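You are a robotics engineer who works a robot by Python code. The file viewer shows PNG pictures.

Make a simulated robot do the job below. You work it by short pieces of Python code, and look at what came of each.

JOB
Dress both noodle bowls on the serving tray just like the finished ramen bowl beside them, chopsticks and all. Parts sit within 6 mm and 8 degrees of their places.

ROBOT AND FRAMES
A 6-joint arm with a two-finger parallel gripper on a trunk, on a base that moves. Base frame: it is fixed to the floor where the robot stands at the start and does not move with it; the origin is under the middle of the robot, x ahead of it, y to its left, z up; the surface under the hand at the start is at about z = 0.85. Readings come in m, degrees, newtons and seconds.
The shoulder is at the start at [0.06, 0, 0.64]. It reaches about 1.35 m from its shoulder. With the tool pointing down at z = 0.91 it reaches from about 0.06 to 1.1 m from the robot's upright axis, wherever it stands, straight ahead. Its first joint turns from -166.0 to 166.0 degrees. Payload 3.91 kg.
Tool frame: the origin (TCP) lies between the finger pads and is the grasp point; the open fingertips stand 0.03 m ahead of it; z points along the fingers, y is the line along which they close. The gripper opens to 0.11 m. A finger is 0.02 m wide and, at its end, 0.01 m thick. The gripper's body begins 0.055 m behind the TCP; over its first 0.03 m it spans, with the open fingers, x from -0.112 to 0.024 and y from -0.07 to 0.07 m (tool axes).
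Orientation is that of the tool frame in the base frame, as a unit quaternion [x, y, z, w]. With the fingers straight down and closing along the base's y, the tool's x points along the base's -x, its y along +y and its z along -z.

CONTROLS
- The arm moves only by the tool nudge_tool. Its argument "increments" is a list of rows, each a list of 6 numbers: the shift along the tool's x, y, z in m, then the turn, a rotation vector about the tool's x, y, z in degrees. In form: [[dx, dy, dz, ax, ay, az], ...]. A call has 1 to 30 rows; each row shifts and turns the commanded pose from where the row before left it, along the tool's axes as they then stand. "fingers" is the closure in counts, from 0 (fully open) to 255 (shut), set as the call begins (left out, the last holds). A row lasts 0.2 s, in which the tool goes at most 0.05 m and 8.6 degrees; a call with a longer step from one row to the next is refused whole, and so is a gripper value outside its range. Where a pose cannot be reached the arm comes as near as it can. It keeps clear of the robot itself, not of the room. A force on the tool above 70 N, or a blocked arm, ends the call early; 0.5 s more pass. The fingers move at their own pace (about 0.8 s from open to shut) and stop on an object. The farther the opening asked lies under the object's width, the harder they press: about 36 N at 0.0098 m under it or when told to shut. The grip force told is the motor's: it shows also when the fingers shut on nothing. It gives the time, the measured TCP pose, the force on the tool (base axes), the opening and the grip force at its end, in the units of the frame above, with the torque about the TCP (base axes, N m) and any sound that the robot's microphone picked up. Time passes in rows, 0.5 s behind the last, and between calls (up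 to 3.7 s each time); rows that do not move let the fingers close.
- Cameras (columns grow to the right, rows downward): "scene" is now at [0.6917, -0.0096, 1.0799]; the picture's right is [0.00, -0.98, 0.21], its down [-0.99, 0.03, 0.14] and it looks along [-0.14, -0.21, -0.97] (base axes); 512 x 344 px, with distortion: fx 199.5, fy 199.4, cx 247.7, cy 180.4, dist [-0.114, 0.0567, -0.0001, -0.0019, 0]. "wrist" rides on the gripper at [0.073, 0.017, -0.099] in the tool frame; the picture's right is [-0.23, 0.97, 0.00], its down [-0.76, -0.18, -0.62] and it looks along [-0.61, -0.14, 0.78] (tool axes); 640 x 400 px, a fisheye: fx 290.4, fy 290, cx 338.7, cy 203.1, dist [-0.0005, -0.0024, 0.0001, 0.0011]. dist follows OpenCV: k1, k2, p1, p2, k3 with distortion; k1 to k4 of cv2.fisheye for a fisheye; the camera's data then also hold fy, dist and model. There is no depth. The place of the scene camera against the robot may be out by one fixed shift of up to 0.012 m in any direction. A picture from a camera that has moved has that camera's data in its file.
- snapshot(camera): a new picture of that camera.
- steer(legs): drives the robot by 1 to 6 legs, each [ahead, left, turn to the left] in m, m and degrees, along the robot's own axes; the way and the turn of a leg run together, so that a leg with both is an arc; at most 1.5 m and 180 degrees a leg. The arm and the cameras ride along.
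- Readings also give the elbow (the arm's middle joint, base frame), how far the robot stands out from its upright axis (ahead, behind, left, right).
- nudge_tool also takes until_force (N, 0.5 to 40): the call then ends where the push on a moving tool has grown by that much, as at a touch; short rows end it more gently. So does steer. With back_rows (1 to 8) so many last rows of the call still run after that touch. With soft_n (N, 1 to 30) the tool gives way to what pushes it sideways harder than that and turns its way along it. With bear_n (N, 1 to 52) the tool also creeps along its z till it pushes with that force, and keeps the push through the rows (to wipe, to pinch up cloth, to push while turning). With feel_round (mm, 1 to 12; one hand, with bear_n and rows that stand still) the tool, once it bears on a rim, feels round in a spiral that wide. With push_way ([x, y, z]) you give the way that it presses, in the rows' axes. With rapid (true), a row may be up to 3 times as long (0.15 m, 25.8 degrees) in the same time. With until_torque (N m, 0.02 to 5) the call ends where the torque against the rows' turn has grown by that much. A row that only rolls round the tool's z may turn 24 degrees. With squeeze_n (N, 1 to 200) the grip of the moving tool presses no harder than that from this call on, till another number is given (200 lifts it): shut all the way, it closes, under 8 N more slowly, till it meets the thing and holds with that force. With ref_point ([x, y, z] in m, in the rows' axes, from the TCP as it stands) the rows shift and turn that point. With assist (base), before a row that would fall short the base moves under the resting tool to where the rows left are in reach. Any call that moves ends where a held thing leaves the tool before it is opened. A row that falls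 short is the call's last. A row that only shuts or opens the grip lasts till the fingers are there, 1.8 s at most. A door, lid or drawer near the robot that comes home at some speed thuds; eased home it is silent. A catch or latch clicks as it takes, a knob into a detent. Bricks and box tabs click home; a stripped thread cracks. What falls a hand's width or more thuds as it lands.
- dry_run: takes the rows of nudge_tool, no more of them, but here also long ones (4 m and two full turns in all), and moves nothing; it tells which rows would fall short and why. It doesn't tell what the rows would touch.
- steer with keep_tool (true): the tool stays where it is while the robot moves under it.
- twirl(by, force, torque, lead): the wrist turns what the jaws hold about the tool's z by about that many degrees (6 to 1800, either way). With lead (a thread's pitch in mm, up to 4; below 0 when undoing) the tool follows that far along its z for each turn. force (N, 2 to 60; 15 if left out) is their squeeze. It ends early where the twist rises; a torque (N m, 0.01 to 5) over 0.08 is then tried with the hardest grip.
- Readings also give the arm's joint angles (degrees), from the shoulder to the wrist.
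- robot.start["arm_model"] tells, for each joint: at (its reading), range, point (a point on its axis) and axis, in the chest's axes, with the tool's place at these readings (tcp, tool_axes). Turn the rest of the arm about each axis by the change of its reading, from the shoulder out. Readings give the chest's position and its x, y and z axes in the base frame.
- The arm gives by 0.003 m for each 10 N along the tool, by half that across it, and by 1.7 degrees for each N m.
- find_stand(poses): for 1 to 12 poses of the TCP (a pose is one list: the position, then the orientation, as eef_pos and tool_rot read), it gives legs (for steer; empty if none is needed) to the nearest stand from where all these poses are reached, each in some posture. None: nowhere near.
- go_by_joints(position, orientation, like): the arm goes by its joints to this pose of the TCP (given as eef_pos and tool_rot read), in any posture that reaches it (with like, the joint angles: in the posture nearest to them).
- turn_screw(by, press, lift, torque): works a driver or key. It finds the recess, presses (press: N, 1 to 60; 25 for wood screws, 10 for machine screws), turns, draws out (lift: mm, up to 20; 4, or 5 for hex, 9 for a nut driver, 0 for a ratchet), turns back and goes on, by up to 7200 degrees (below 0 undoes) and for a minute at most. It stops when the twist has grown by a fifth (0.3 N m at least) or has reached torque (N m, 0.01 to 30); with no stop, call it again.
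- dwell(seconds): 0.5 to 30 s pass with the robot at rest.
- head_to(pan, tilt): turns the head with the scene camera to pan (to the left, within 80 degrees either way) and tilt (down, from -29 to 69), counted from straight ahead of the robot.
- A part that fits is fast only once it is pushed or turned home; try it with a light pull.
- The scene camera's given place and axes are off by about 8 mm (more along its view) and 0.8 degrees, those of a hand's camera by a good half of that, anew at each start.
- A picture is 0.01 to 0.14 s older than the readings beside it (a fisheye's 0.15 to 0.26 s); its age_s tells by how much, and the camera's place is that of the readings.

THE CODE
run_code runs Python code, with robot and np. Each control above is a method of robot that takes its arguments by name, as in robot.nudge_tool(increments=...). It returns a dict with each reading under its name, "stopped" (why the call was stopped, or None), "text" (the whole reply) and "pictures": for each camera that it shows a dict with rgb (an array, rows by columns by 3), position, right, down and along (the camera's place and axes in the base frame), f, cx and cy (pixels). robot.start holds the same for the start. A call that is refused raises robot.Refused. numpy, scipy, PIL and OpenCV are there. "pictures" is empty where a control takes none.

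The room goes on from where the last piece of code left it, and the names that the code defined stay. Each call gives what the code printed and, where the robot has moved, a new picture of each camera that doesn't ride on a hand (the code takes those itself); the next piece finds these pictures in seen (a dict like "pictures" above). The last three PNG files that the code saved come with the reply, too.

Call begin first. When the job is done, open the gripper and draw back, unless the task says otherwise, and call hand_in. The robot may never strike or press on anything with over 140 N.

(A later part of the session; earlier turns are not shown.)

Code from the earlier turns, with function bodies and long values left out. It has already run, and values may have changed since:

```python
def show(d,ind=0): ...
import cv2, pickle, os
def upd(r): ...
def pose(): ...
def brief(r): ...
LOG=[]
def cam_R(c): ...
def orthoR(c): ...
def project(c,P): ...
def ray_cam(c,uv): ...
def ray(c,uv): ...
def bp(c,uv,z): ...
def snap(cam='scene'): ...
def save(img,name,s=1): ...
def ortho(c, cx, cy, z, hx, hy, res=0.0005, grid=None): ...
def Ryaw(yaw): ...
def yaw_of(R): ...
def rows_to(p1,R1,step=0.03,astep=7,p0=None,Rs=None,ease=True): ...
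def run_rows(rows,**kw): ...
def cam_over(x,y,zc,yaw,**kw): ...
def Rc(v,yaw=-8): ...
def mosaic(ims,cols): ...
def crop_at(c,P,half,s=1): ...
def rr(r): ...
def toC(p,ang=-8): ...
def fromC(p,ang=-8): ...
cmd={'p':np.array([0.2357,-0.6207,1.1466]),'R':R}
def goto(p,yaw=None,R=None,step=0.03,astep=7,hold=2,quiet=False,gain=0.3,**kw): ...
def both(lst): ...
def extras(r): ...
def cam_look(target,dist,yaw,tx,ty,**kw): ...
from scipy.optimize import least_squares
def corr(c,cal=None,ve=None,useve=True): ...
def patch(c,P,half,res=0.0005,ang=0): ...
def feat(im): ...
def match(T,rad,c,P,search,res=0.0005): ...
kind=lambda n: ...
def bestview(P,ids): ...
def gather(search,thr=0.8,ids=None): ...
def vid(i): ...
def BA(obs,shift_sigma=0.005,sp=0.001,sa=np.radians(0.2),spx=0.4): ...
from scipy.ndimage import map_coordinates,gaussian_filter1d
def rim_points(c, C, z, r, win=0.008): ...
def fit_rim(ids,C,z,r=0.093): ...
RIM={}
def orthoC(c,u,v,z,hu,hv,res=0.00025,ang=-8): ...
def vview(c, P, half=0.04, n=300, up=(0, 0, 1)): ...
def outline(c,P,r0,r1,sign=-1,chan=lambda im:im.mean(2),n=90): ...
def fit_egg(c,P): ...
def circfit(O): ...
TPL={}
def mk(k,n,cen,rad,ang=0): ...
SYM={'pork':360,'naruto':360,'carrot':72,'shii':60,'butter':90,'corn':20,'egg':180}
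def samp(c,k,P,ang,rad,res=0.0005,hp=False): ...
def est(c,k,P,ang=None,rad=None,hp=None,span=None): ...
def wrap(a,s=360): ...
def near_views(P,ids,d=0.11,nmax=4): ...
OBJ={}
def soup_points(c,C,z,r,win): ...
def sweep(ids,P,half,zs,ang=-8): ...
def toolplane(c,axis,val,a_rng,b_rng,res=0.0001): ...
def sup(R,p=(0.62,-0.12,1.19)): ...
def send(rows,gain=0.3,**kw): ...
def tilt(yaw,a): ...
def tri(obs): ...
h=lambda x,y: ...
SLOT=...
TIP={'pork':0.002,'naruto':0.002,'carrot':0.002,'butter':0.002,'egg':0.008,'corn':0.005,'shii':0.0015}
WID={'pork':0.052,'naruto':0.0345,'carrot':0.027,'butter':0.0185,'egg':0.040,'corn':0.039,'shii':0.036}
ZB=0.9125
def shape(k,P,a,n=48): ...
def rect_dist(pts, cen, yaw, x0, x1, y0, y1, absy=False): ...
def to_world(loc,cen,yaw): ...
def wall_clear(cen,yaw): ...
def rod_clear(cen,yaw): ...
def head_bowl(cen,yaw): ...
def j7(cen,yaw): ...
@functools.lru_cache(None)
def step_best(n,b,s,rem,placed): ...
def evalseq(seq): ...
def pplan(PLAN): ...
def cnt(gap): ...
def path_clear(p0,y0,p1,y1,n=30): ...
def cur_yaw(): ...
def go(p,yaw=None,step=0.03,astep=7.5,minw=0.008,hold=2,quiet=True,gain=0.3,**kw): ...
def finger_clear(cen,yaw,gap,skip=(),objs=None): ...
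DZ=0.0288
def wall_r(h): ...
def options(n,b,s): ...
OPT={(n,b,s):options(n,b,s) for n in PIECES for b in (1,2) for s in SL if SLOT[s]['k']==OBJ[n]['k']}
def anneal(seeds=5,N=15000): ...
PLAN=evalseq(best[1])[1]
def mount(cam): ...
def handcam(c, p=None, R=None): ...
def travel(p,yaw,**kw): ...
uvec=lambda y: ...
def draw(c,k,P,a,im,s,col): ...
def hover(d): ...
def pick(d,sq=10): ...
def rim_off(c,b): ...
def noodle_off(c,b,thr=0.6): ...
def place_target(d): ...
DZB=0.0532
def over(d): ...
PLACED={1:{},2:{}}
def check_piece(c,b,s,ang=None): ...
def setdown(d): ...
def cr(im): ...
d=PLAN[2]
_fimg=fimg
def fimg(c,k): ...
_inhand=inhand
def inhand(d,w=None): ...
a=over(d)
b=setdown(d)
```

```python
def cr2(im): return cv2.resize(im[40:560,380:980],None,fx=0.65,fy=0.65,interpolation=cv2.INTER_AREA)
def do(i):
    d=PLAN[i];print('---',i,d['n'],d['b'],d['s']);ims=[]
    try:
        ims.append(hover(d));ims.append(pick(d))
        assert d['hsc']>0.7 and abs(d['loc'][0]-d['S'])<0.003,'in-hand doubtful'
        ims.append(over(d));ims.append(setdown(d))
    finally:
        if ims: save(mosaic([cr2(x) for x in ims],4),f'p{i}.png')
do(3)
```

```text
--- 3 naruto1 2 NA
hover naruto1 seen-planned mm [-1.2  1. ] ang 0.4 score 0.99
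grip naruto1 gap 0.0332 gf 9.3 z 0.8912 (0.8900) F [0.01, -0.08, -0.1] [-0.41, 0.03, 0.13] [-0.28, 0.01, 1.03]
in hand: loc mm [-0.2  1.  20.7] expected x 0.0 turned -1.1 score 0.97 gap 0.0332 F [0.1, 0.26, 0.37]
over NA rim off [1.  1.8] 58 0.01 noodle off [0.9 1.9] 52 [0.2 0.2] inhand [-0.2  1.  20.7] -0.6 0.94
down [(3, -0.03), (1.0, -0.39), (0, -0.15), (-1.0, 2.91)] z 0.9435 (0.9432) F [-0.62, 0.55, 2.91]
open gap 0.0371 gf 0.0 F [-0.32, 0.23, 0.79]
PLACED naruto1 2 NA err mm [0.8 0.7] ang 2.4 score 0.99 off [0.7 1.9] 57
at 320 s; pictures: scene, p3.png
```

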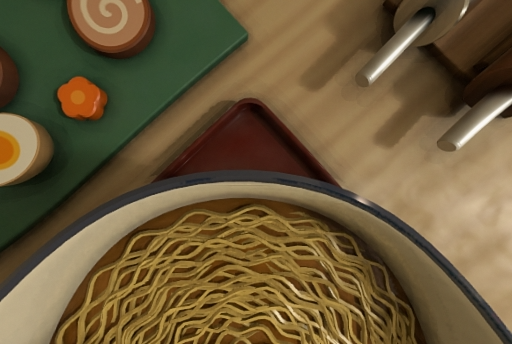

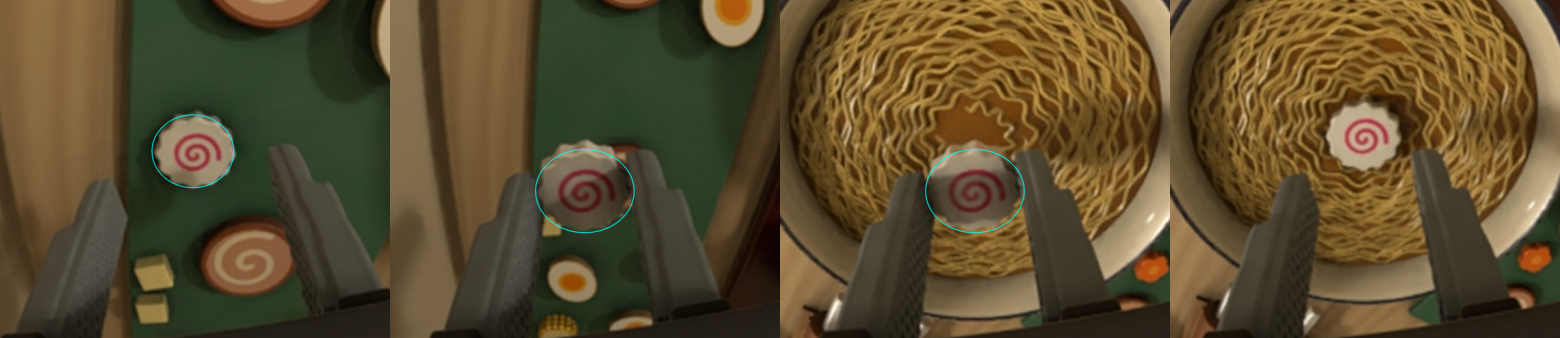

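```python
def place_target(d):
    o=OBJ[d['n']];sl=SLOT[d['s']];k=o['k']
    y=d['Y2']-wrap(d['da']+d['Y2']-sl['a'],SYM[k])*(1 if d['hsc']>0.7 and k!='corn' else 0)
    assert abs(y-d['Y2'])<10
    loc=d['loc'].copy() if d['hsc']>0.6 else np.array([d['S'],0,0])
    loc[1]=np.clip(loc[1],-0.0015,0.0015)
    tgt=RIM[d['b']][:2]+sl['d']
    return tgt-Ryaw(y).apply([loc[0],loc[1],0])[:2],y
d=PLAN[4];a=hover(d);b=pick(d);save(mosaic([cr(a),cr(b)],2),'w.png')
```

```text
hover carrot1 seen-planned mm [0.1 3.9] ang 1.4 score 0.90
grip carrot1 gap 0.0267 gf 8.9 z 0.8896 (0.8900) F [0.14, 0.19, -0.05] [0.15, 0.0, 0.19] [0.07, 0.15, 0.11]
in hand: loc mm [ 0.8 -0.5 20.9] expected x 2.0 turned 3.2 score 0.76 gap 0.0267 F [-0.16, -0.3, 0.37]
at 336 s; pictures: scene, w.png
```

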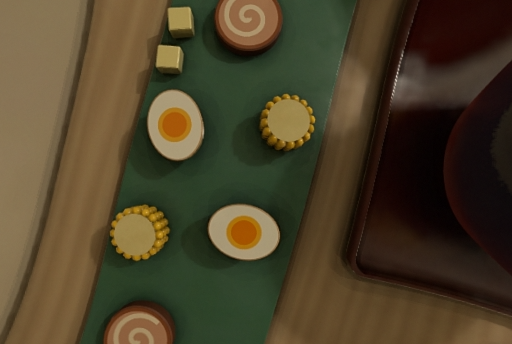

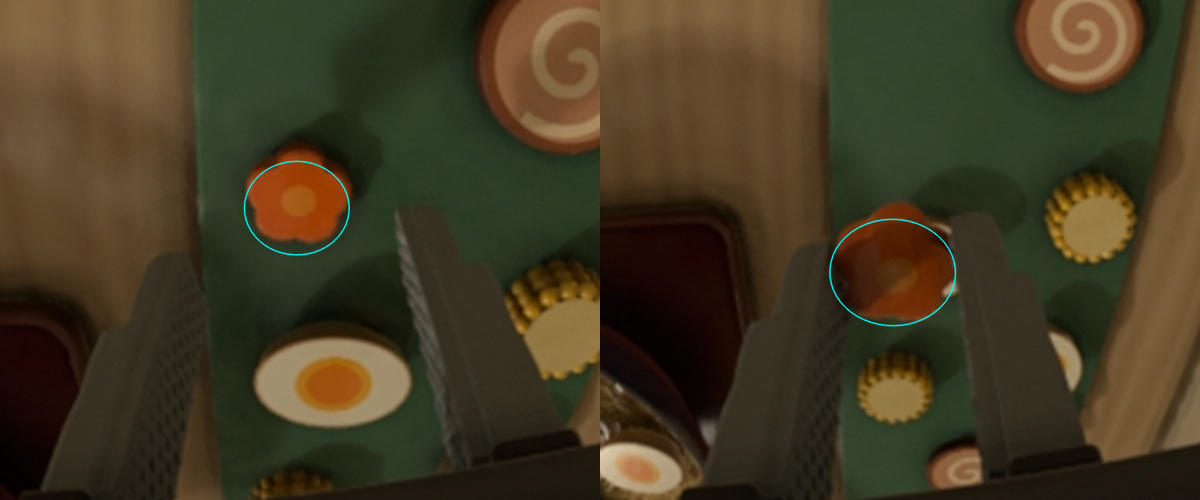

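```python
_est=est
def est(c,k,P,ang=None,rad=None,hp=None,span=None):
    if k!='carrot': return _est(c,k,P,ang,rad,hp,span)
    Pd,_,sc=_est(c,k,P,ang if ang is not None else 0,0.0085,False,span)
    # angle from the outline on the side facing away from the camera
    away=Pd[:2]-c['position'][:2];el=np.linalg.norm(away)/(c['position'][2]-Pd[2]);aa=np.arctan2(away[1],away[0])
    g=fimg(c,'carrot');t=np.radians(np.arange(0,360,3));rs=np.arange(0.0115,0.0146,0.0005)
    W=np.stack([Pd[0]+rs[:,None]*np.cos(t),Pd[1]+rs[:,None]*np.sin(t),np.full((len(rs),len(t)),Pd[2])],-1);uv=project(c,W)
    v=map_coordinates(g,[uv[...,1],uv[...,0]],order=1).mean(0)
    m=np.ones(len(t),bool) if el<0.15 else np.cos(t-aa)>-0.31
    A=np.c_[np.cos(5*t),np.sin(5*t),np.ones_like(t),np.cos(t),np.sin(t)][m];x=np.linalg.lstsq(A,v[m],rcond=None)[0]
    a=np.degrees(np.arctan2(x[1],x[0]))/5
    if ang is not None: a=ang+wrap(a-ang,72)
    return Pd,a,sc
for n,ids in (('m_carrot1',(10,12,14,16,18,26,20,22,11,13,27)),('carrot1',(46,48,47,49)),('carrot2',(52,54,56,55))):
    print(n,[( ((r[0]-OBJ[n]['P'])[:2]*1000).round(1).tolist(),round(r[1],1),round(float(r[2]),2)) for r in [est(corr(LOG[i]),'carrot',OBJ[n]['P'],OBJ[n]['a']) for i in ids]])
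loc,da,sc,im=inhand(d,LOG[-1]);print(loc*1000,wrap(da-(OBJ[d['n']]['a']-d['Y'])),sc)
c=handcam(LOG[-1]);P=cmd['p']+cmd['R'].apply(loc)
save(np.clip(patch(c,P,0.03,0.0001,cur_yaw())[0].astype(float)*1.8,0,255).astype(np.uint8),'a.png')
```

```text
m_carrot1 [([1.2, 0.6], np.float64(-9.9), 0.99), ([1.0, 0.2], np.float64(-7.4), 0.99), ([1.8, -0.2], np.float64(-7.8), 0.98), ([1.1, 0.6], np.float64(-7.2), 0.99), ([1.7, 0.2], np.float64(-4.5), 0.99), ([0.9, -0.3], np.float64(-8.4), 0.99), ([1.1, 0.3], np.float64(-4.7), 0.99), ([1.5, 0.5], np.float64(-8.2), 0.99), ([1.0, 0.3], np.float64(-8.8), 0.98), ([0.9, -0.4], np.float64(-9.1), 0.99), ([1.9, -0.1], np.float64(-9.2), 0.99)]
carrot1 [([0.4, 0.1], np.float64(5.6), 0.99), ([0.6, 0.6], np.float64(5.5), 0.98), ([1.2, 1.1], np.float64(5.2), 0.99), ([0.2, 1.1], np.float64(4.9), 0.99)]
carrot2 [([0.0, 0.3], np.float64(19.7), 0.99), ([0.1, 0.8], np.float64(20.7), 1.0), ([0.1, 0.6], np.float64(22.3), 0.99), ([0.2, 0.1], np.float64(18.9), 0.99)]
[ 0.3957 -0.0878 20.8925] 2.4299365641692816 0.9100003242492676
at 336 s; pictures: a.png
```

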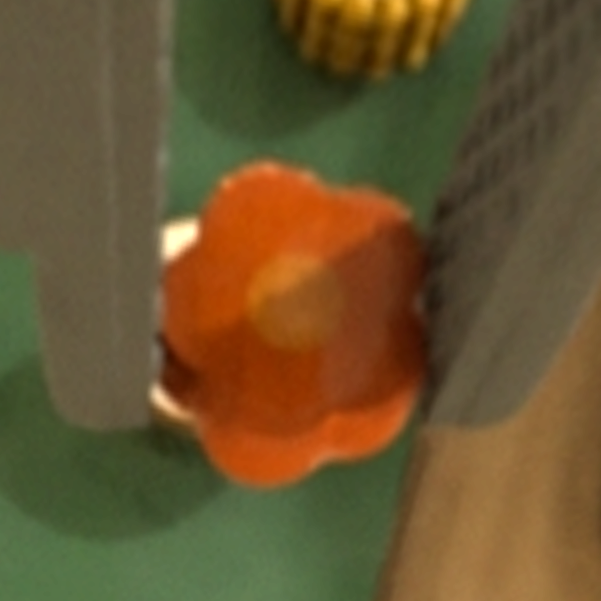

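```python
SLOT['CA']['d']=fromC([0.0386,0.0468]);SLOT['CA']['a']=-8.3
OBJ['carrot2']['a']=20.3
d['loc'],d['da'],d['hsc']=loc,OBJ[d['n']]['a']-d['Y']+1.0,sc
a=over(d);b=setdown(d);save(mosaic([cr(a),cr(b)],2),'w.png')
```

```text
over CA rim off [0.5 1.8] 50 0.16 noodle off [0.2 1.6] 30 [0.7 0.3] inhand [ 0.5  0.1 20.9] 2.4 0.90
down [(3, -0.54), (1.0, -0.18), (0, -0.23), (-1.0, 0.53), (-2.0, 2.76)] z 0.9424 (0.9432) F [0.05, -0.05, 2.76]
open gap 0.0297 gf 0.0 F [-0.13, 0.2, 0.87]
PLACED carrot1 1 CA err mm [1.1 0.7] ang -0.0 score 0.99 off [-0.  1.] 28
at 351 s; pictures: scene, w.png
```

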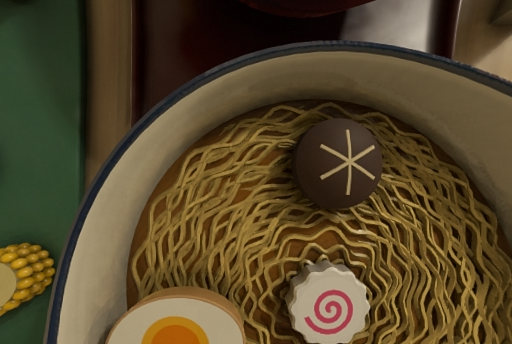

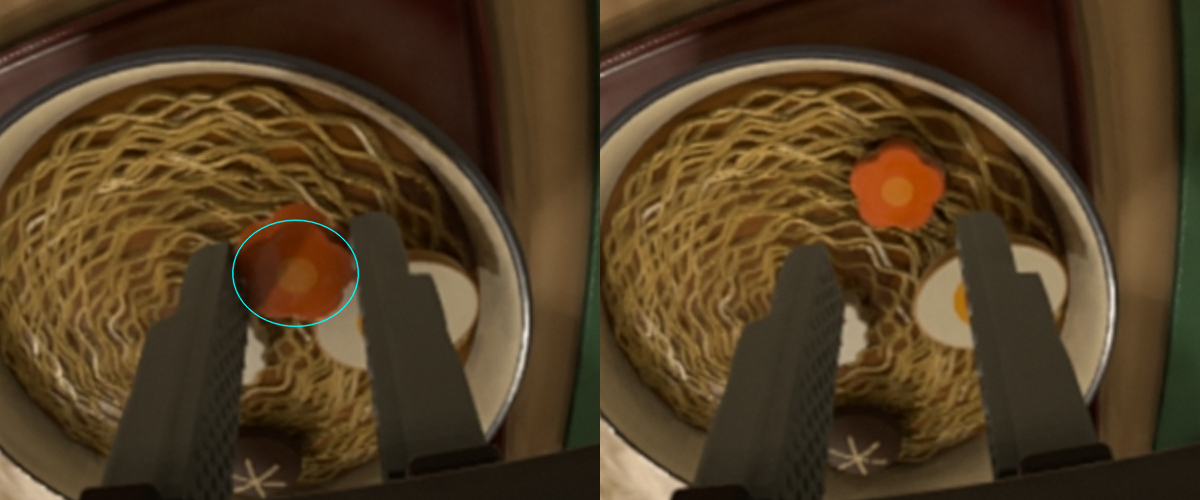

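```python
def corn_est(c,P):
    x=np.array([P[0],P[1]])
    for win in (0.0045,0.002,0.0015):
        O=outline(c,np.r_[x,P[2]],0.0155-win,0.0155+win,-1,lambda im:(im[...,2]+6)/(im[...,0]+6),n=60)
        s=least_squares(lambda y:(np.linalg.norm(O-y,axis=1)-0.0155)*1000,x,loss='cauchy',f_scale=0.4,x_scale=0.001);x=s.x
    return np.r_[x,P[2]],float((np.abs(s.fun)<0.8).mean())
_est2=est
def est(c,k,P,ang=None,rad=None,hp=None,span=None):
    if k!='corn': return _est2(c,k,P,ang,rad,hp,span)
    Q,sc=corn_est(c,P);return Q,ang,min(1,sc+0.15)
for n,ids in (('corn1',(46,48,47,49,58,59)),('corn2',(48,50,49,51,58,59))):
    print(n,[( ((r[0]-OBJ[n]['P'])[:2]*1000).round(1).tolist(),round(float(r[2]),2)) for r in [est(corr(LOG[i]),'corn',OBJ[n]['P'],OBJ[n]['a']) for i in ids]])
d=PLAN[5];a=hover(d);b=pick(d);save(mosaic([cr(a),cr(b)],2),'w.png')
```

```text
corn1 [([-0.4, -0.2], 1.0), ([0.3, -0.1], 1.0), ([0.6, 0.7], 1.0), ([0.2, 0.4], 1.0), ([0.2, -0.3], 1.0), ([-1.8, 0.5], 0.7)]
corn2 [([-0.2, -0.4], 1.0), ([-0.2, 0.3], 1.0), ([-0.3, -0.0], 1.0), ([-0.2, -1.3], 1.0), ([-0.0, -0.5], 1.0), ([0.2, 0.2], 1.0)]
hover corn1 seen-planned mm [1.4 0.8] ang 0.0 score 1.00
grip corn1 gap 0.0387 gf 7.0 z 0.896 (0.8960) F [-0.38, -0.16, -0.01] [-0.08, 0.09, 0.01] [0.18, -0.07, 0.1]
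in hand: loc mm [ 3.   0.6 18. ] expected x 3.5 turned 0.0 score 1.00 gap 0.0387 F [-0.24, 0.07, -0.33]
at 366 s; pictures: scene, w.png
```

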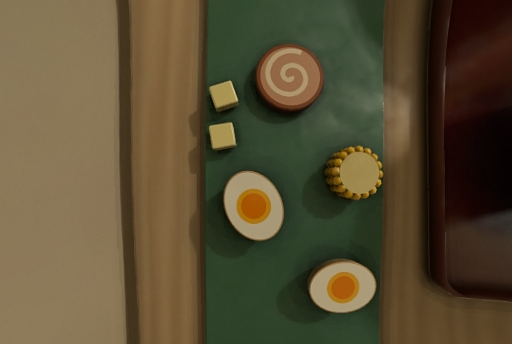

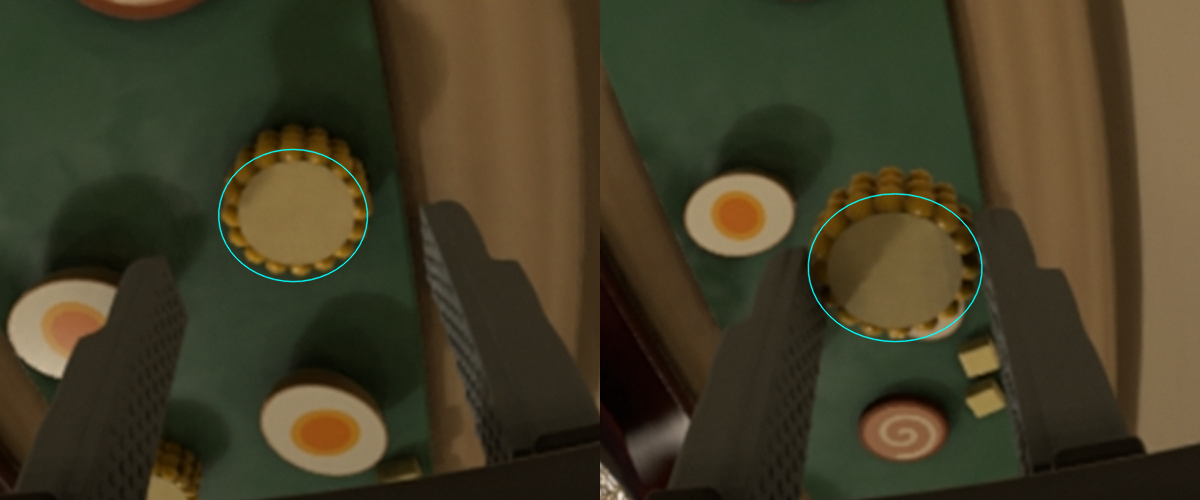

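```python
a=over(d);b=setdown(d);save(mosaic([cr(a),cr(b)],2),'a.png')
d=PLAN[6];a=hover(d);b=pick(d);save(mosaic([cr(a),cr(b)],2),'b.png')
```

```text
over CO rim off [0.6 1.2] 45 0.17 noodle off [0.5 1.2] 20 [0.1 0.2] inhand [ 2.8  0.5 18. ] 0.0 1.00
down [(3, -0.14), (1.0, -0.17), (0, 0.58), (-1.0, 2.81)] z 0.9501 (0.9492) F [-0.42, 0.23, 2.81]
open gap 0.0417 gf 0.0 F [0.13, 0.17, 0.88]
PLACED corn1 1 CO err mm [ 0.5 -0.3] ang 0.0 score 1.00 off [-0.1  0.9] 18
hover pork4 seen-planned mm [-0.2  1.4] ang 0.1 score 0.98
grip pork4 gap 0.053 gf 10.2 z 0.8903 (0.8905) F [0.17, -0.4, 0.1] [-0.22, -0.16, 0.0] [-0.12, 0.28, 0.85]
in hand: loc mm [ 0.2  0.6 21. ] expected x 0.0 turned -1.4 score 0.99 gap 0.053 F [0.04, -0.29, -0.13]
at 397 s; pictures: scene, a.png, b.png
```

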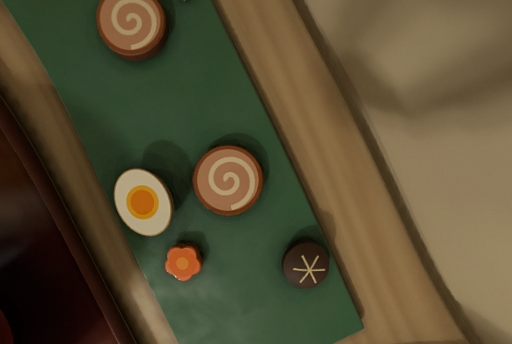

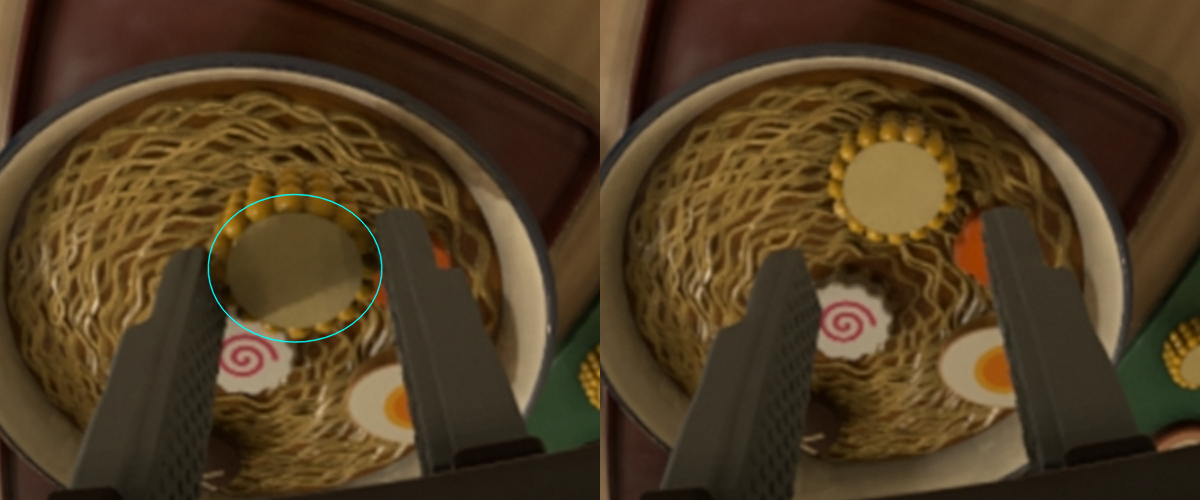

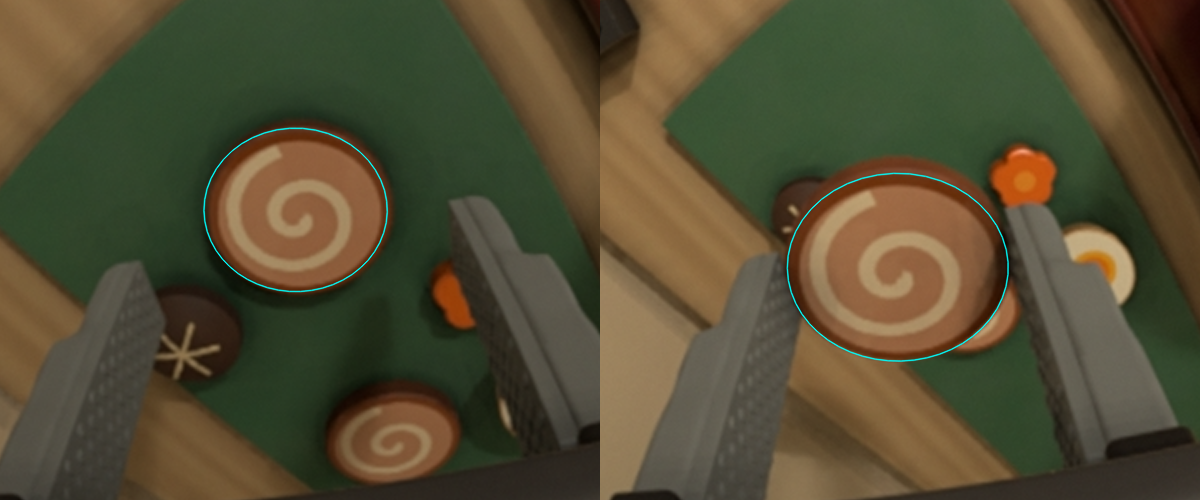

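```python
WID['pork']=0.0535
_shape=shape
def shape(k,P,a,n=48):
    s=_shape(k,P,a,n)
    if k=='pork': s=np.array(P[:2])+(s-np.array(P[:2]))*0.027/0.026
    return s
def place_clear(d):
    cen,y=place_target(d);k=OBJ[d['n']]['k'];g=max(d['gap'],WID[k]-0.001)+0.0035;b=d['b'];h=TIP[k]+(0.019 if k=='butter' else 0)
    out={t:round(float(rect_dist(shape(SLOT[t]['k'],RIM[b][:2]+SLOT[t]['d'],SLOT[t]['a']),cen[None],np.array([y]),-.01,.01,g/2,g/2+.01,True)[0])*1000,1) for t in PLACED[b]}
    cor=to_world([(x,yy) for x in(-.01,.01) for yy in(-g/2-.01,g/2+.01)],cen[None],np.array([y]))[0]
    out['wall']=round((wall_r(h)-np.linalg.norm(cor-RIM[b][:2],axis=-1).max())*1000,1)
    print('yaw %.1f'%y,{t:float(v) for t,v in out.items() if v<12});return out
place_clear(d)
a=over(d);b=setdown(d);save(mosaic([cr(a),cr(b)],2),'a.png')
```

```text
yaw -29.0 {'CO': 6.1, 'wall': 3.6}
over P1 rim off [-0.7  1.7] 27 0.41 noodle off [0.6 0.5] 10 [0.6 0.3] inhand [ 0.1  0.6 21. ] -0.4 0.98
down [(3, -0.65), (1.0, -0.32), (0, 1.27)] z 0.9454 (0.9437) F [-0.1, -0.4, 1.27]
open gap 0.057 gf 0.0 F [-0.03, 0.0, 0.44]
PLACED pork4 1 P1 err mm [ 0.8 -0.9] ang 1.4 score 0.99 off [-0.1  1.2] 15
at 411 s; pictures: scene, a.png
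```

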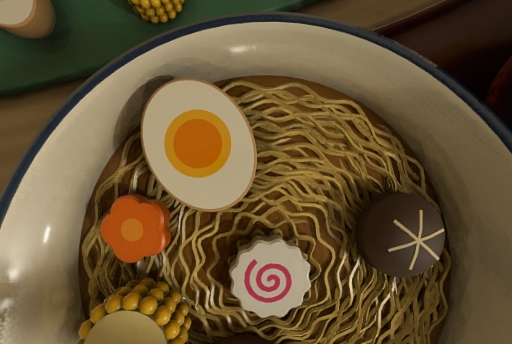

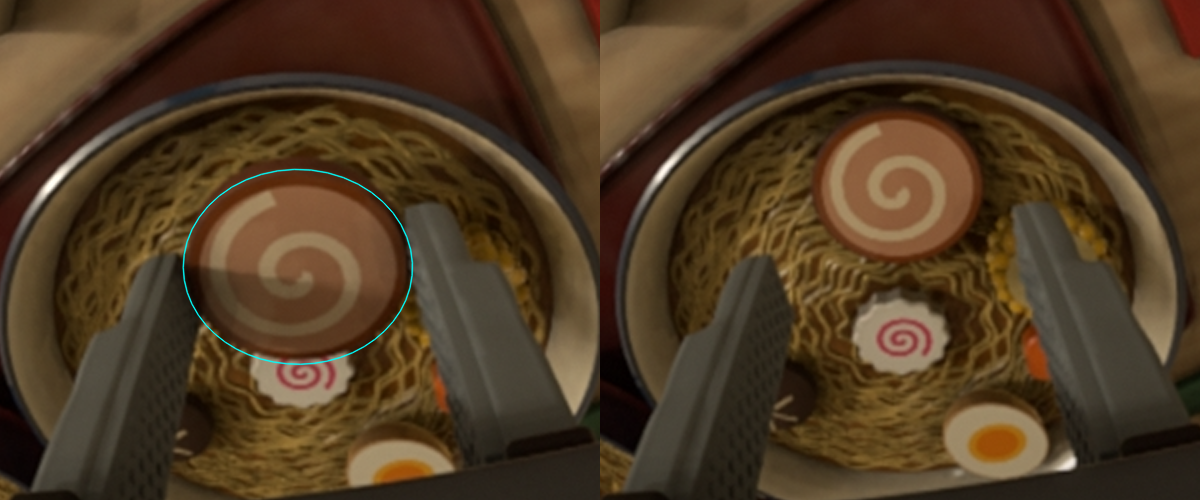

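```python
def over(d):
    cen,y=place_target(d);z=d['zpick']+DZB+(0.0187 if d['s']=='BU' else 0);d['zplace']=z
    cl=place_clear(d)
    travel(cen,y)
    go([*cen,ZB+DZ+0.036],step=0.02,hold=3)
    w=snap('wrist');c=handcam(w)
    ro=rim_off(c,d['b']);no=noodle_off(c,d['b'])
    loc,da,sc,im=inhand(d,w)
    nm=np.median(no[:,:2],0) if len(no) else np.zeros(2)
    print('over',d['s'],'rim off',(ro[0]*1000).round(1),ro[1],round(ro[2],2),'noodle off',(nm*1000).round(1),len(no),'inhand',(loc*1000).round(1),'%.1f'%wrap(da-d['da']),'%.2f'%sc)
    wn=min(len(no),25)/10 if len(no)>=3 else 0;wr=min(ro[1],50)/50
    d['off']=(wn*nm+wr*ro[0]+0.5*np.array([0.0002,0.0013]))/(wn+wr+0.5);d['im_over']=im
    assert np.linalg.norm((loc-d['loc'])[:2])<0.002,'slipped?'
    return im
do(7);do(8)
```

```text
--- 7 shii1 2 SH
hover shii1 seen-planned mm [1.4 1.4] ang -0.1 score 0.96
grip shii1 gap 0.0365 gf 9.7 z 0.8899 (0.8895) F [-0.46, -0.33, -0.45] [-0.43, -0.19, 0.18] [-0.03, -0.08, 0.15]
in hand: loc mm [-0.9  0.3 13.2] expected x 0.0 turned 0.3 score 0.78 gap 0.0365 F [-0.05, 0.06, -0.2]
yaw -102.4 {}
over SH rim off [0.4 1. ] 36 0.17 noodle off [0.3 1.5] 39 inhand [-1.1  0.3 13.2] 0.2 0.79
down [(3, -0.3), (1.0, -0.28), (0, -0.16), (-1.0, 0.23), (-2.0, 3.31)] z 0.9431 (0.9427) F [1.24, 0.53, 3.31]
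open gap 0.0396 gf 0.0 F [0.19, -0.18, 1.59]
PLACED shii1 2 SH err mm [-0.9  1.4] ang -0.0 score 0.97 off [1.  0.7] 31
--- 8 egg2 2 E1
hover egg2 seen-planned mm [-0.3  2. ] ang 1.5 score 0.99
grip egg2 gap 0.0385 gf 9.4 z 0.8982 (0.8980) F [-0.01, -0.26, -0.44] [0.16, -0.02, 0.26] [-0.04, 0.12, 0.16]
in hand: loc mm [ 0.   0.3 19.8] expected x 0.0 turned 1.5 score 0.99 gap 0.0385 F [-0.12, -0.16, -0.06]
yaw -1.5 {}
over E1 rim off [0.6 1.6] 40 0.16 noodle off [0.  1.7] 28 inhand [ 0.1  0.4 19.8] 0.0 0.99
down [(3, -0.28), (1.0, -0.28), (0, -0.22), (-1.0, 1.45)] z 0.9506 (0.9512) F [0.1, -0.23, 1.45]
open gap 0.043 gf 0.0 F [0.3, 0.01, 0.42]
PLACED egg2 2 E1 err mm [-0.1 -0.3] ang -1.1 score 0.99 off [-0.   1.5] 23
at 475 s; pictures: scene, p7.png, p8.png
```

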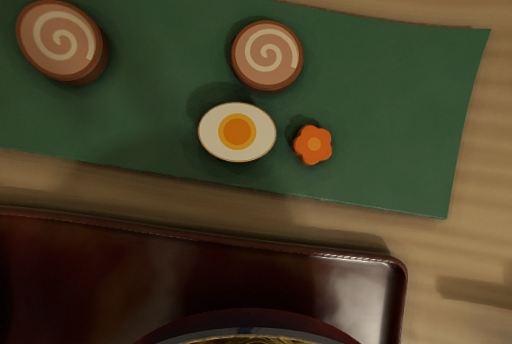

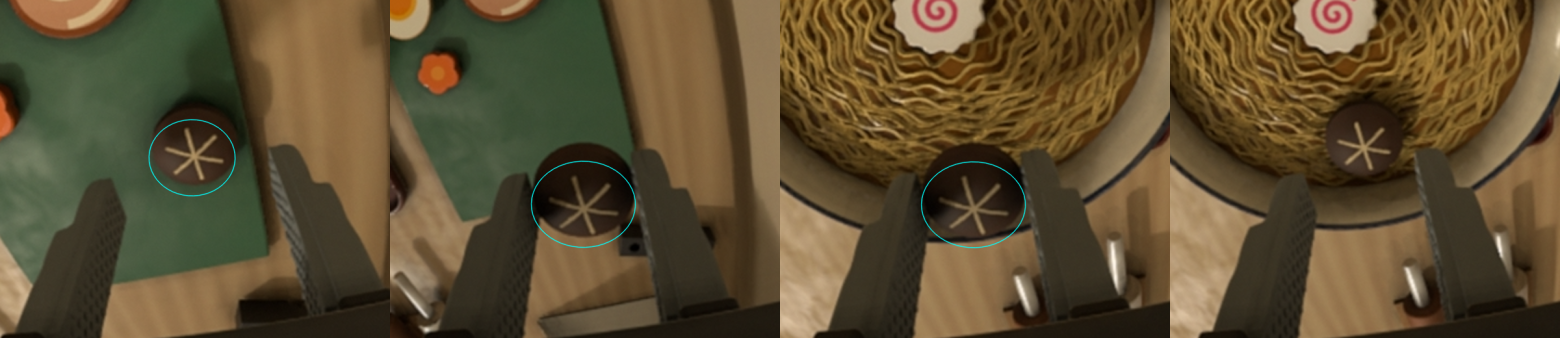

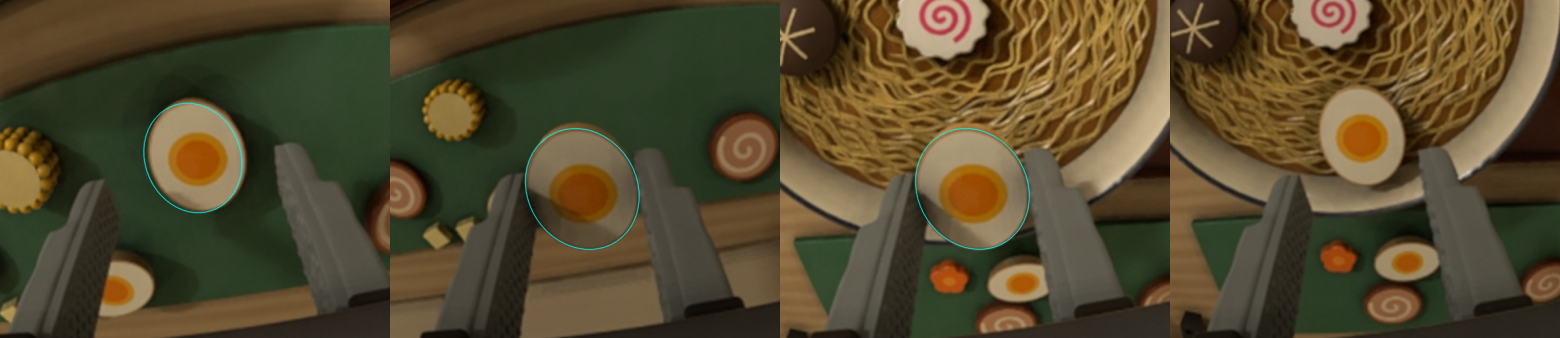

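```python
_hover=hover
def hover(d):
    im=_hover(d);o=OBJ[d['n']]
    if o['k']=='egg': P,a,sc=d['seen'];d['seen']=(P,o['a']+0.3*wrap(a-o['a'],180),sc)
    return im
do(9)
```

```text
--- 9 egg1 1 E2
hover egg1 seen-planned mm [-1.2  1.3] ang 1.1 score 0.96
grip egg1 gap 0.0389 gf 9.3 z 0.898 (0.8980) F [-0.12, 0.04, -0.33] [0.1, -0.04, -0.21] [0.13, -0.14, 0.39]
in hand: loc mm [-5.3  0.6 19.8] expected x -5.0 turned 0.3 score 0.98 gap 0.0389 F [-0.05, -0.36, 0.06]
yaw 129.3 {'SH': 6.3, 'E1': 3.8, 'wall': 8.5}
over E2 rim off [-0.9  1.1] 24 0.33 noodle off [-1.6  1.9] 3 inhand [-5.1  0.7 19.8] 0.0 0.97
down [(3, -0.37), (1.0, -0.36), (0, -0.22), (-1.0, 2.92)] z 0.951 (0.9512) F [0.6, 0.3, 2.92]
open gap 0.0424 gf 0.0 F [0.23, 0.42, 0.44]
PLACED egg1 1 E2 err mm [ 0.4 -0.1] ang -0.1 score 0.99 off [-0.6  1.4] 1
at 505 s; pictures: scene, p9.png
```

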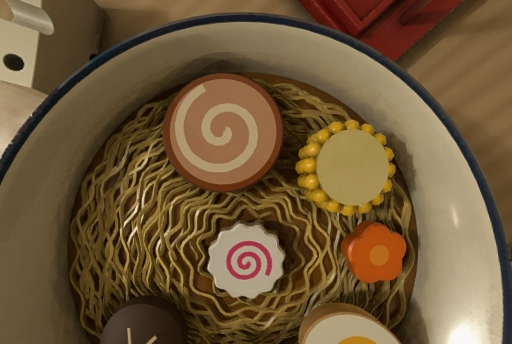

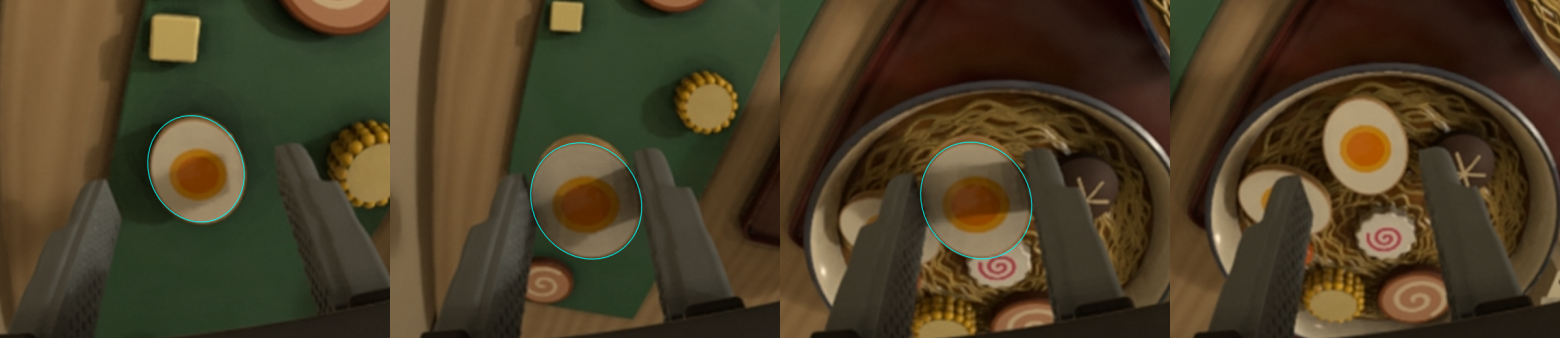

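```python
SS=np.array([-0.006,-0.005,-0.0035,-0.002,0,0.002,0.0035,0.005,0.006]);_SS=SS
for key in list(OPT):
    if OBJ[key[0]]['k']=='pork': OPT[key]=options(*key)
step_best.cache_clear()
new=evalseq([(d['n'],d['b'],d['s']) for d in PLAN])[1]
for i in (10,11,14): PLAN[i]=new[i]
pplan(PLAN)
do(10)
```

```text
0 shii2 1 SH Y -114 -> -102 S 0.0 pick 12.8 bowl-nb 99.0 bowlwall 11.2 hand 45
1 naruto2 1 NA Y -26 -> 66 S 0.0 pick 19.3 bowl-nb 32.2 bowlwall 58.3 hand 58
2 egg3 1 E1 Y 0 -> -0 S 0.0 pick 11.3 bowl-nb 37.0 bowlwall 13.9 hand 35
3 naruto1 2 NA Y 98 -> -54 S 0.0 pick 34.2 bowl-nb 99.0 bowlwall 58.3 hand 33
4 carrot1 1 CA Y -86 -> -100 S 2.0 pick 30.9 bowl-nb 6.0 bowlwall 5.8 hand 70
5 corn1 1 CO Y -100 -> -66 S 3.5 pick 17.9 bowl-nb 5.1 bowlwall 5.9 hand 24
6 pork4 1 P1 Y 54 -> -33 S 0.0 pick 8.4 bowl-nb 3.8 bowlwall 5.4 hand 69
7 shii1 2 SH Y -102 -> -102 S 0.0 pick 47.8 bowl-nb 37.0 bowlwall 11.3 hand 31
8 egg2 2 E1 Y -9 -> -0 S 0.0 pick 31.2 bowl-nb 37.0 bowlwall 13.9 hand 47
9 egg1 1 E2 Y 108 -> 130 S -5.0 pick 27.0 bowl-nb 4.0 bowlwall 8.3 hand 36
10 pork1 2 P2 Y -96 -> -167 S -2.0 pick 99.0 bowl-nb 5.0 bowlwall 4.5 hand 43
11 pork3 1 P2 Y 114 -> 24 S -3.5 pick 14.2 bowl-nb 4.0 bowlwall 4.9 hand 58
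12 carrot2 2 CA Y -70 -> -100 S 2.0 pick 16.1 bowl-nb 6.0 bowlwall 5.8 hand 57
13 corn2 2 CO Y -71 -> -66 S 3.5 pick 51.7 bowl-nb 5.1 bowlwall 5.9 hand 53
14 pork2 2 P1 Y 45 -> -40 S -3.5 pick 21.8 bowl-nb 3.2 bowlwall 5.0 hand 36
15 butter1 1 BU Y -90 -> -99 S 0.0 pick 13.0 bowl-nb 38.1 bowlwall 20.7 hand 15
16 egg4 2 E2 Y -94 -> -50 S 5.0 pick 99.0 bowl-nb 4.0 bowlwall 8.3 hand 44
17 butter2 2 BU Y 99 -> 81 S 0.0 pick 99.0 bowl-nb 38.1 bowlwall 20.7 hand 16
--- 10 pork1 2 P2
hover pork1 seen-planned mm [0.4 2.6] ang 2.2 score 0.97
grip pork1 gap 0.0532 gf 8.9 z 0.8906 (0.8905) F [-0.01, 0.11, 0.03] [0.21, -0.04, 0.05] [-0.16, 0.2, 0.62]
in hand: loc mm [-2.4  0.5 20.8] expected x -2.0 turned 1.8 score 0.98 gap 0.0532 F [0.09, 0.3, 0.31]
yaw -169.1 {'SH': 5.8, 'wall': 4.2}
over P2 rim off [0.3 0. ] 34 0.25 noodle off [1.  0.1] 28 inhand [-2.4  0.5 20.8] -0.5 0.98
down [(3, -0.28), (1.0, -0.17), (0, -0.21), (-1.0, 0.42), (-2.0, 3.43)] z 0.9438 (0.9437) F [-0.04, -0.16, 3.43]
open gap 0.0562 gf 0.0 F [0.29, -0.11, 0.97]
PLACED pork1 2 P2 err mm [ 0.5 -0.9] ang 0.9 score 0.99 off [0.1 1.9] 26
at 543 s; pictures: scene, p10.png
```

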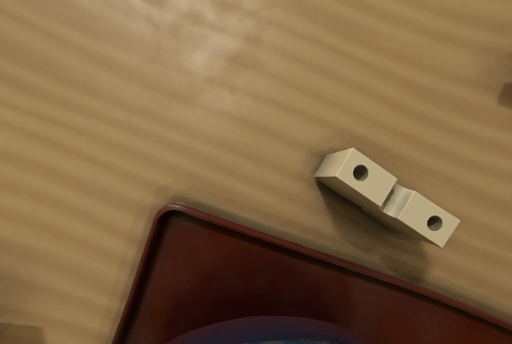

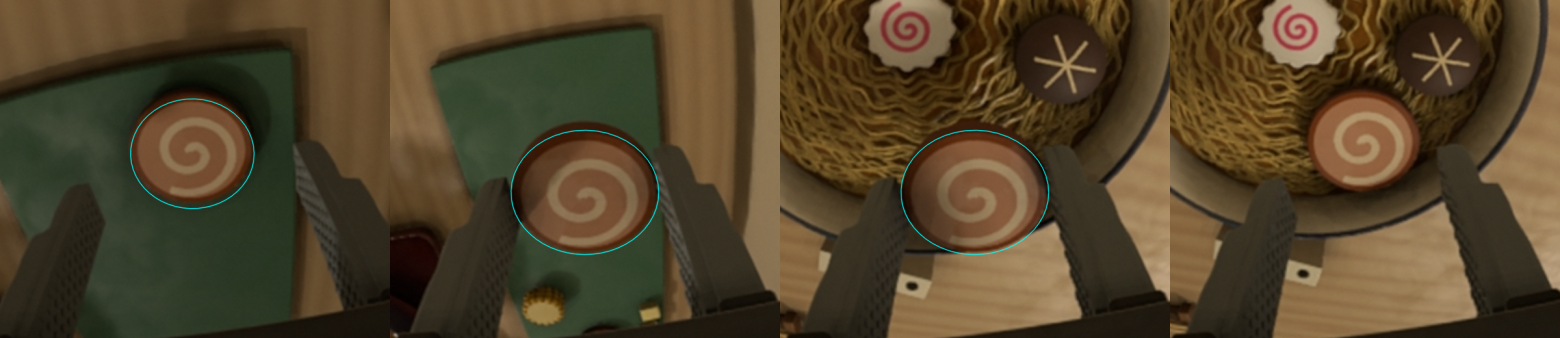

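```python
do(11)
```

```text
--- 11 pork3 1 P2
hover pork3 seen-planned mm [0.3 1.1] ang 1.3 score 0.95
grip pork3 gap 0.0524 gf 10.1 z 0.8914 (0.8905) F [-0.04, -0.15, 0.0] [-0.12, -0.01, -0.09] [-0.05, -0.19, 0.82]
in hand: loc mm [-4.   0.4 21.2] expected x -3.5 turned 1.1 score 0.97 gap 0.0524 F [-0.12, 0.17, -0.14]
yaw 22.6 {'SH': 5.0, 'P1': 5.8, 'wall': 3.8}
over P2 rim off [0.7 3.8] 15 0.08 noodle off [0.6 2.9] 5 inhand [-4.1  0.4 21.2] 0.9 0.99
down [(3, -0.14), (1.0, -0.27), (0, 1.25)] z 0.9433 (0.9437) F [0.99, -0.19, 1.25]
open gap 0.0562 gf 0.1 F [0.03, -0.02, 0.25]
PLACED pork3 1 P2 err mm [-1.   0.1] ang 0.2 score 0.99 off [1.2 2. ] 6
at 579 s; pictures: scene, p11.png
```

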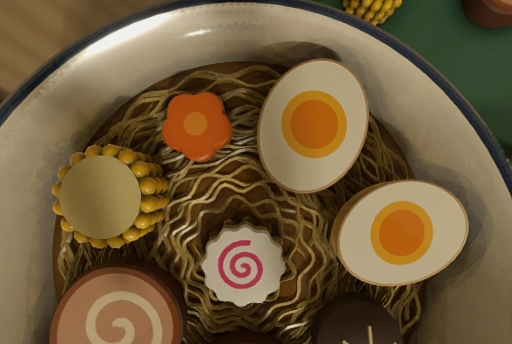

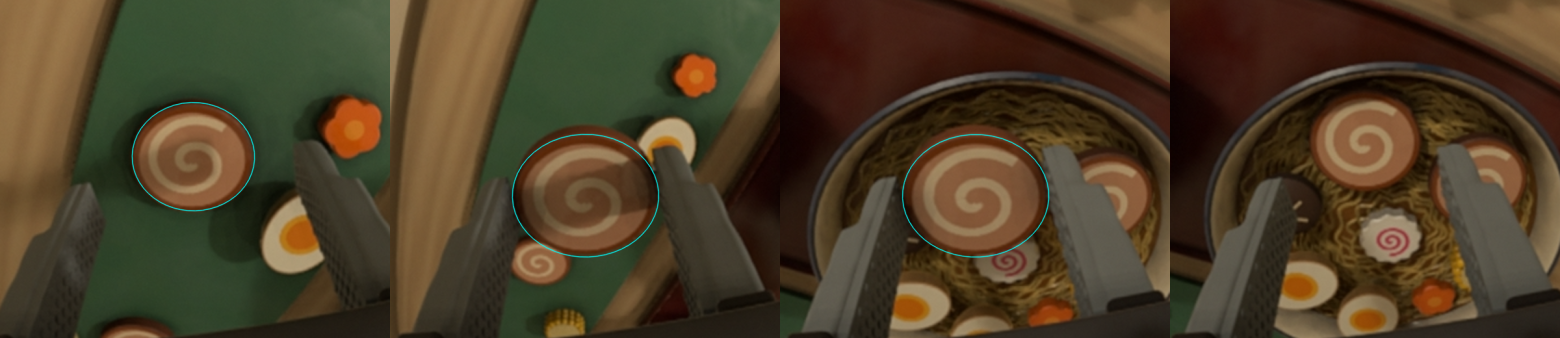

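```python
_inhand2=inhand
def inhand(d,w=None):
    loc,da,sc,im=_inhand2(d,w);o=OBJ[d['n']]
    if o['k']=='carrot': n0=o['a']-d['Y'];da=n0+0.4*wrap(da-n0,72)
    return loc,da,sc,im
do(12);do(13)
```

```text
--- 12 carrot2 2 CA
hover carrot2 seen-planned mm [0.1 2.2] ang -0.0 score 0.98
grip carrot2 gap 0.0268 gf 9.2 z 0.8906 (0.8900) F [-0.16, 0.08, 0.1] [-0.02, 0.1, -0.25] [0.07, -0.1, 0.16]
in hand: loc mm [ 1.5 -0.3 20.6] expected x 2.0 turned 0.1 score 0.90 gap 0.0268 F [-0.1, 0.05, 0.15]
yaw -98.9 {'E1': 7.1, 'wall': 4.2}
over CA rim off [0.3 1.4] 51 0.18 noodle off [0.  1.1] 26 inhand [ 2.   0.1 20.6] 1.6 0.87
down [(3, -0.18), (1.0, -0.2), (0, 1.82)] z 0.9434 (0.9432) F [-0.18, 0.08, 1.82]
open gap 0.0302 gf 0.1 F [-0.28, 0.09, 0.58]
PLACED carrot2 2 CA err mm [0.7 1.1] ang 0.2 score 0.99 off [-0.5  0.5] 23
--- 13 corn2 2 CO
hover corn2 seen-planned mm [ 0.9 -0.1] ang 0.0 score 1.00
grip corn2 gap 0.0387 gf 7.9 z 0.8956 (0.8960) F [0.08, -0.02, 0.43] [0.0, -0.05, -0.16] [-0.05, -0.19, 0.37]
in hand: loc mm [ 4.6  0.5 18.3] expected x 3.5 turned 0.0 score 1.00 gap 0.0387 F [-0.03, 0.0, -0.1]
yaw -66.2 {'CA': 4.3, 'wall': 6.9}
over CO rim off [0.7 2.1] 47 0.19 noodle off [0.6 1.7] 18 inhand [ 4.6  0.5 18.3] 0.0 1.00
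down [(3, -0.41), (1.0, -0.09), (0, 0.57), (-1.0, 3.08)] z 0.9485 (0.9492) F [-0.98, -0.06, 3.08]
open gap 0.0424 gf 0.0 F [-0.53, 0.11, 0.82]
PLACED corn2 2 CO err mm [0.1 0.6] ang 0.0 score 1.00 off [0.8 1. ] 17
at 638 s; pictures: scene, p12.png, p13.png
```

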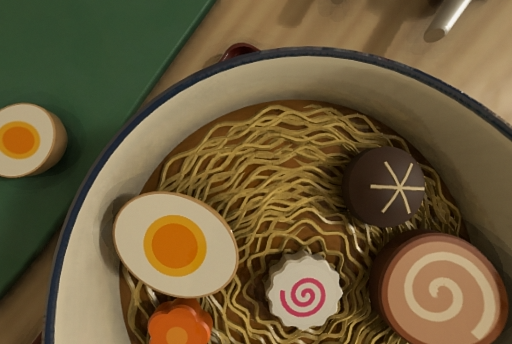

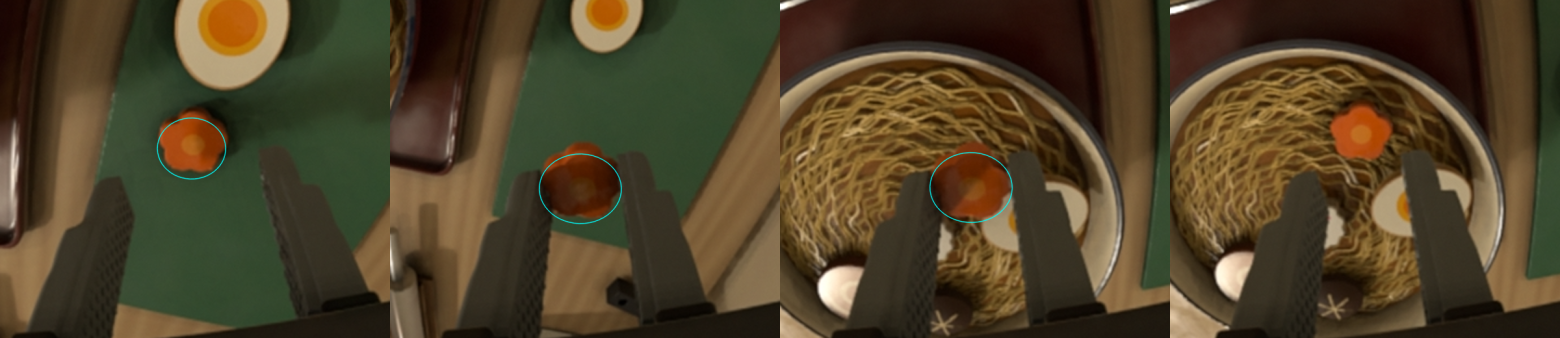

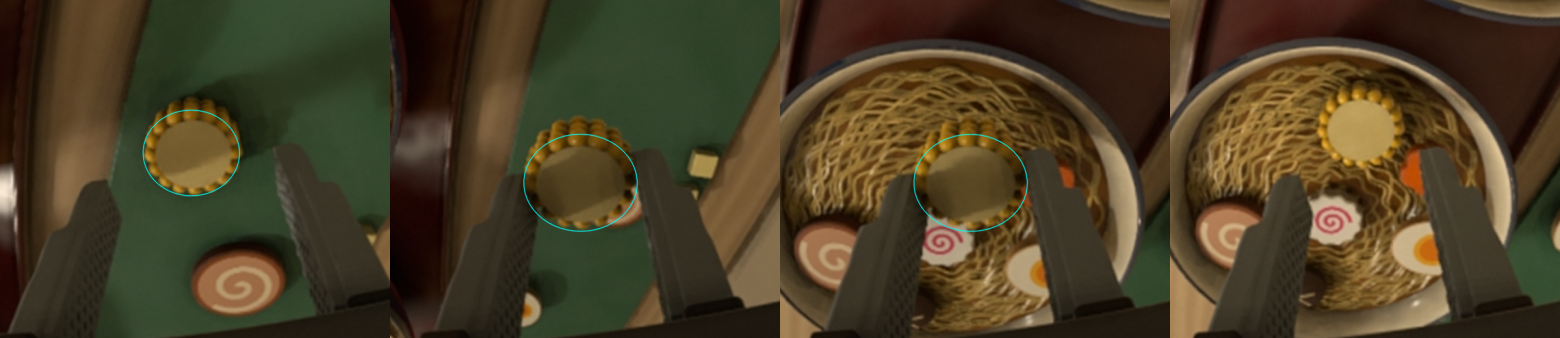

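```python
do(14);do(16)
```

```text
--- 14 pork2 2 P1
hover pork2 seen-planned mm [0.3 1.5] ang 1.1 score 0.95
grip pork2 gap 0.0529 gf 6.6 z 0.89 (0.8905) F [0.2, 0.03, 0.11] [0.07, 0.18, -0.1] [-0.14, 0.11, 0.61]
in hand: loc mm [-3.1  0.4 21.4] expected x -3.5 turned 2.6 score 0.99 gap 0.0529 F [0.08, 0.29, 0.06]
yaw -42.2 {'P2': 5.9, 'CO': 1.9, 'wall': 4.6}
over P1 rim off [0.3 1.3] 29 0.04 noodle off [0.9 0.5] 5 inhand [-3.1  0.3 21.4] 0.1 0.97
down [(3, -0.76), (1.0, 0.07), (0, 0.04), (-1.0, 0.17), (-2.0, 3.08)] z 0.944 (0.9437) F [-0.54, -0.06, 3.08]
open gap 0.0567 gf 0.1 F [-0.18, -0.19, 0.55]
PLACED pork2 2 P1 err mm [-0.6  1.3] ang -2.2 score 0.99 off [0.5 0.5] 8
--- 16 egg4 2 E2
hover egg4 seen-planned mm [1.5 0.8] ang -1.9 score 0.92
grip egg4 gap 0.0385 gf 9.3 z 0.8972 (0.8980) F [-0.1, -0.01, -0.1] [-0.06, -0.09, 0.08] [-0.03, -0.03, -0.16]
in hand: loc mm [ 5.   0.7 19.7] expected x 5.0 turned -0.6 score 0.97 gap 0.0385 F [-0.28, 0.14, 0.56]
yaw -49.8 {'SH': 5.7, 'E1': 4.2, 'wall': 8.0}
over E2 rim off [1.  0.9] 37 0.26 noodle off [0.9 1.7] 7 inhand [ 4.8  0.7 19.7] 0.0 0.96
down [(3, -0.33), (1.0, -0.54), (0, 0.01), (-1.0, -0.12), (-2.0, 2.5)] z 0.9492 (0.9512) F [-0.11, 0.22, 2.5]
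open gap 0.0426 gf 0.1 F [-0.1, 0.13, 0.77]
PLACED egg4 2 E2 err mm [-0.7 -0. ] ang 0.2 score 0.99 off [0.9 1.6] 5
at 699 s; pictures: scene, p14.png, p16.png
```

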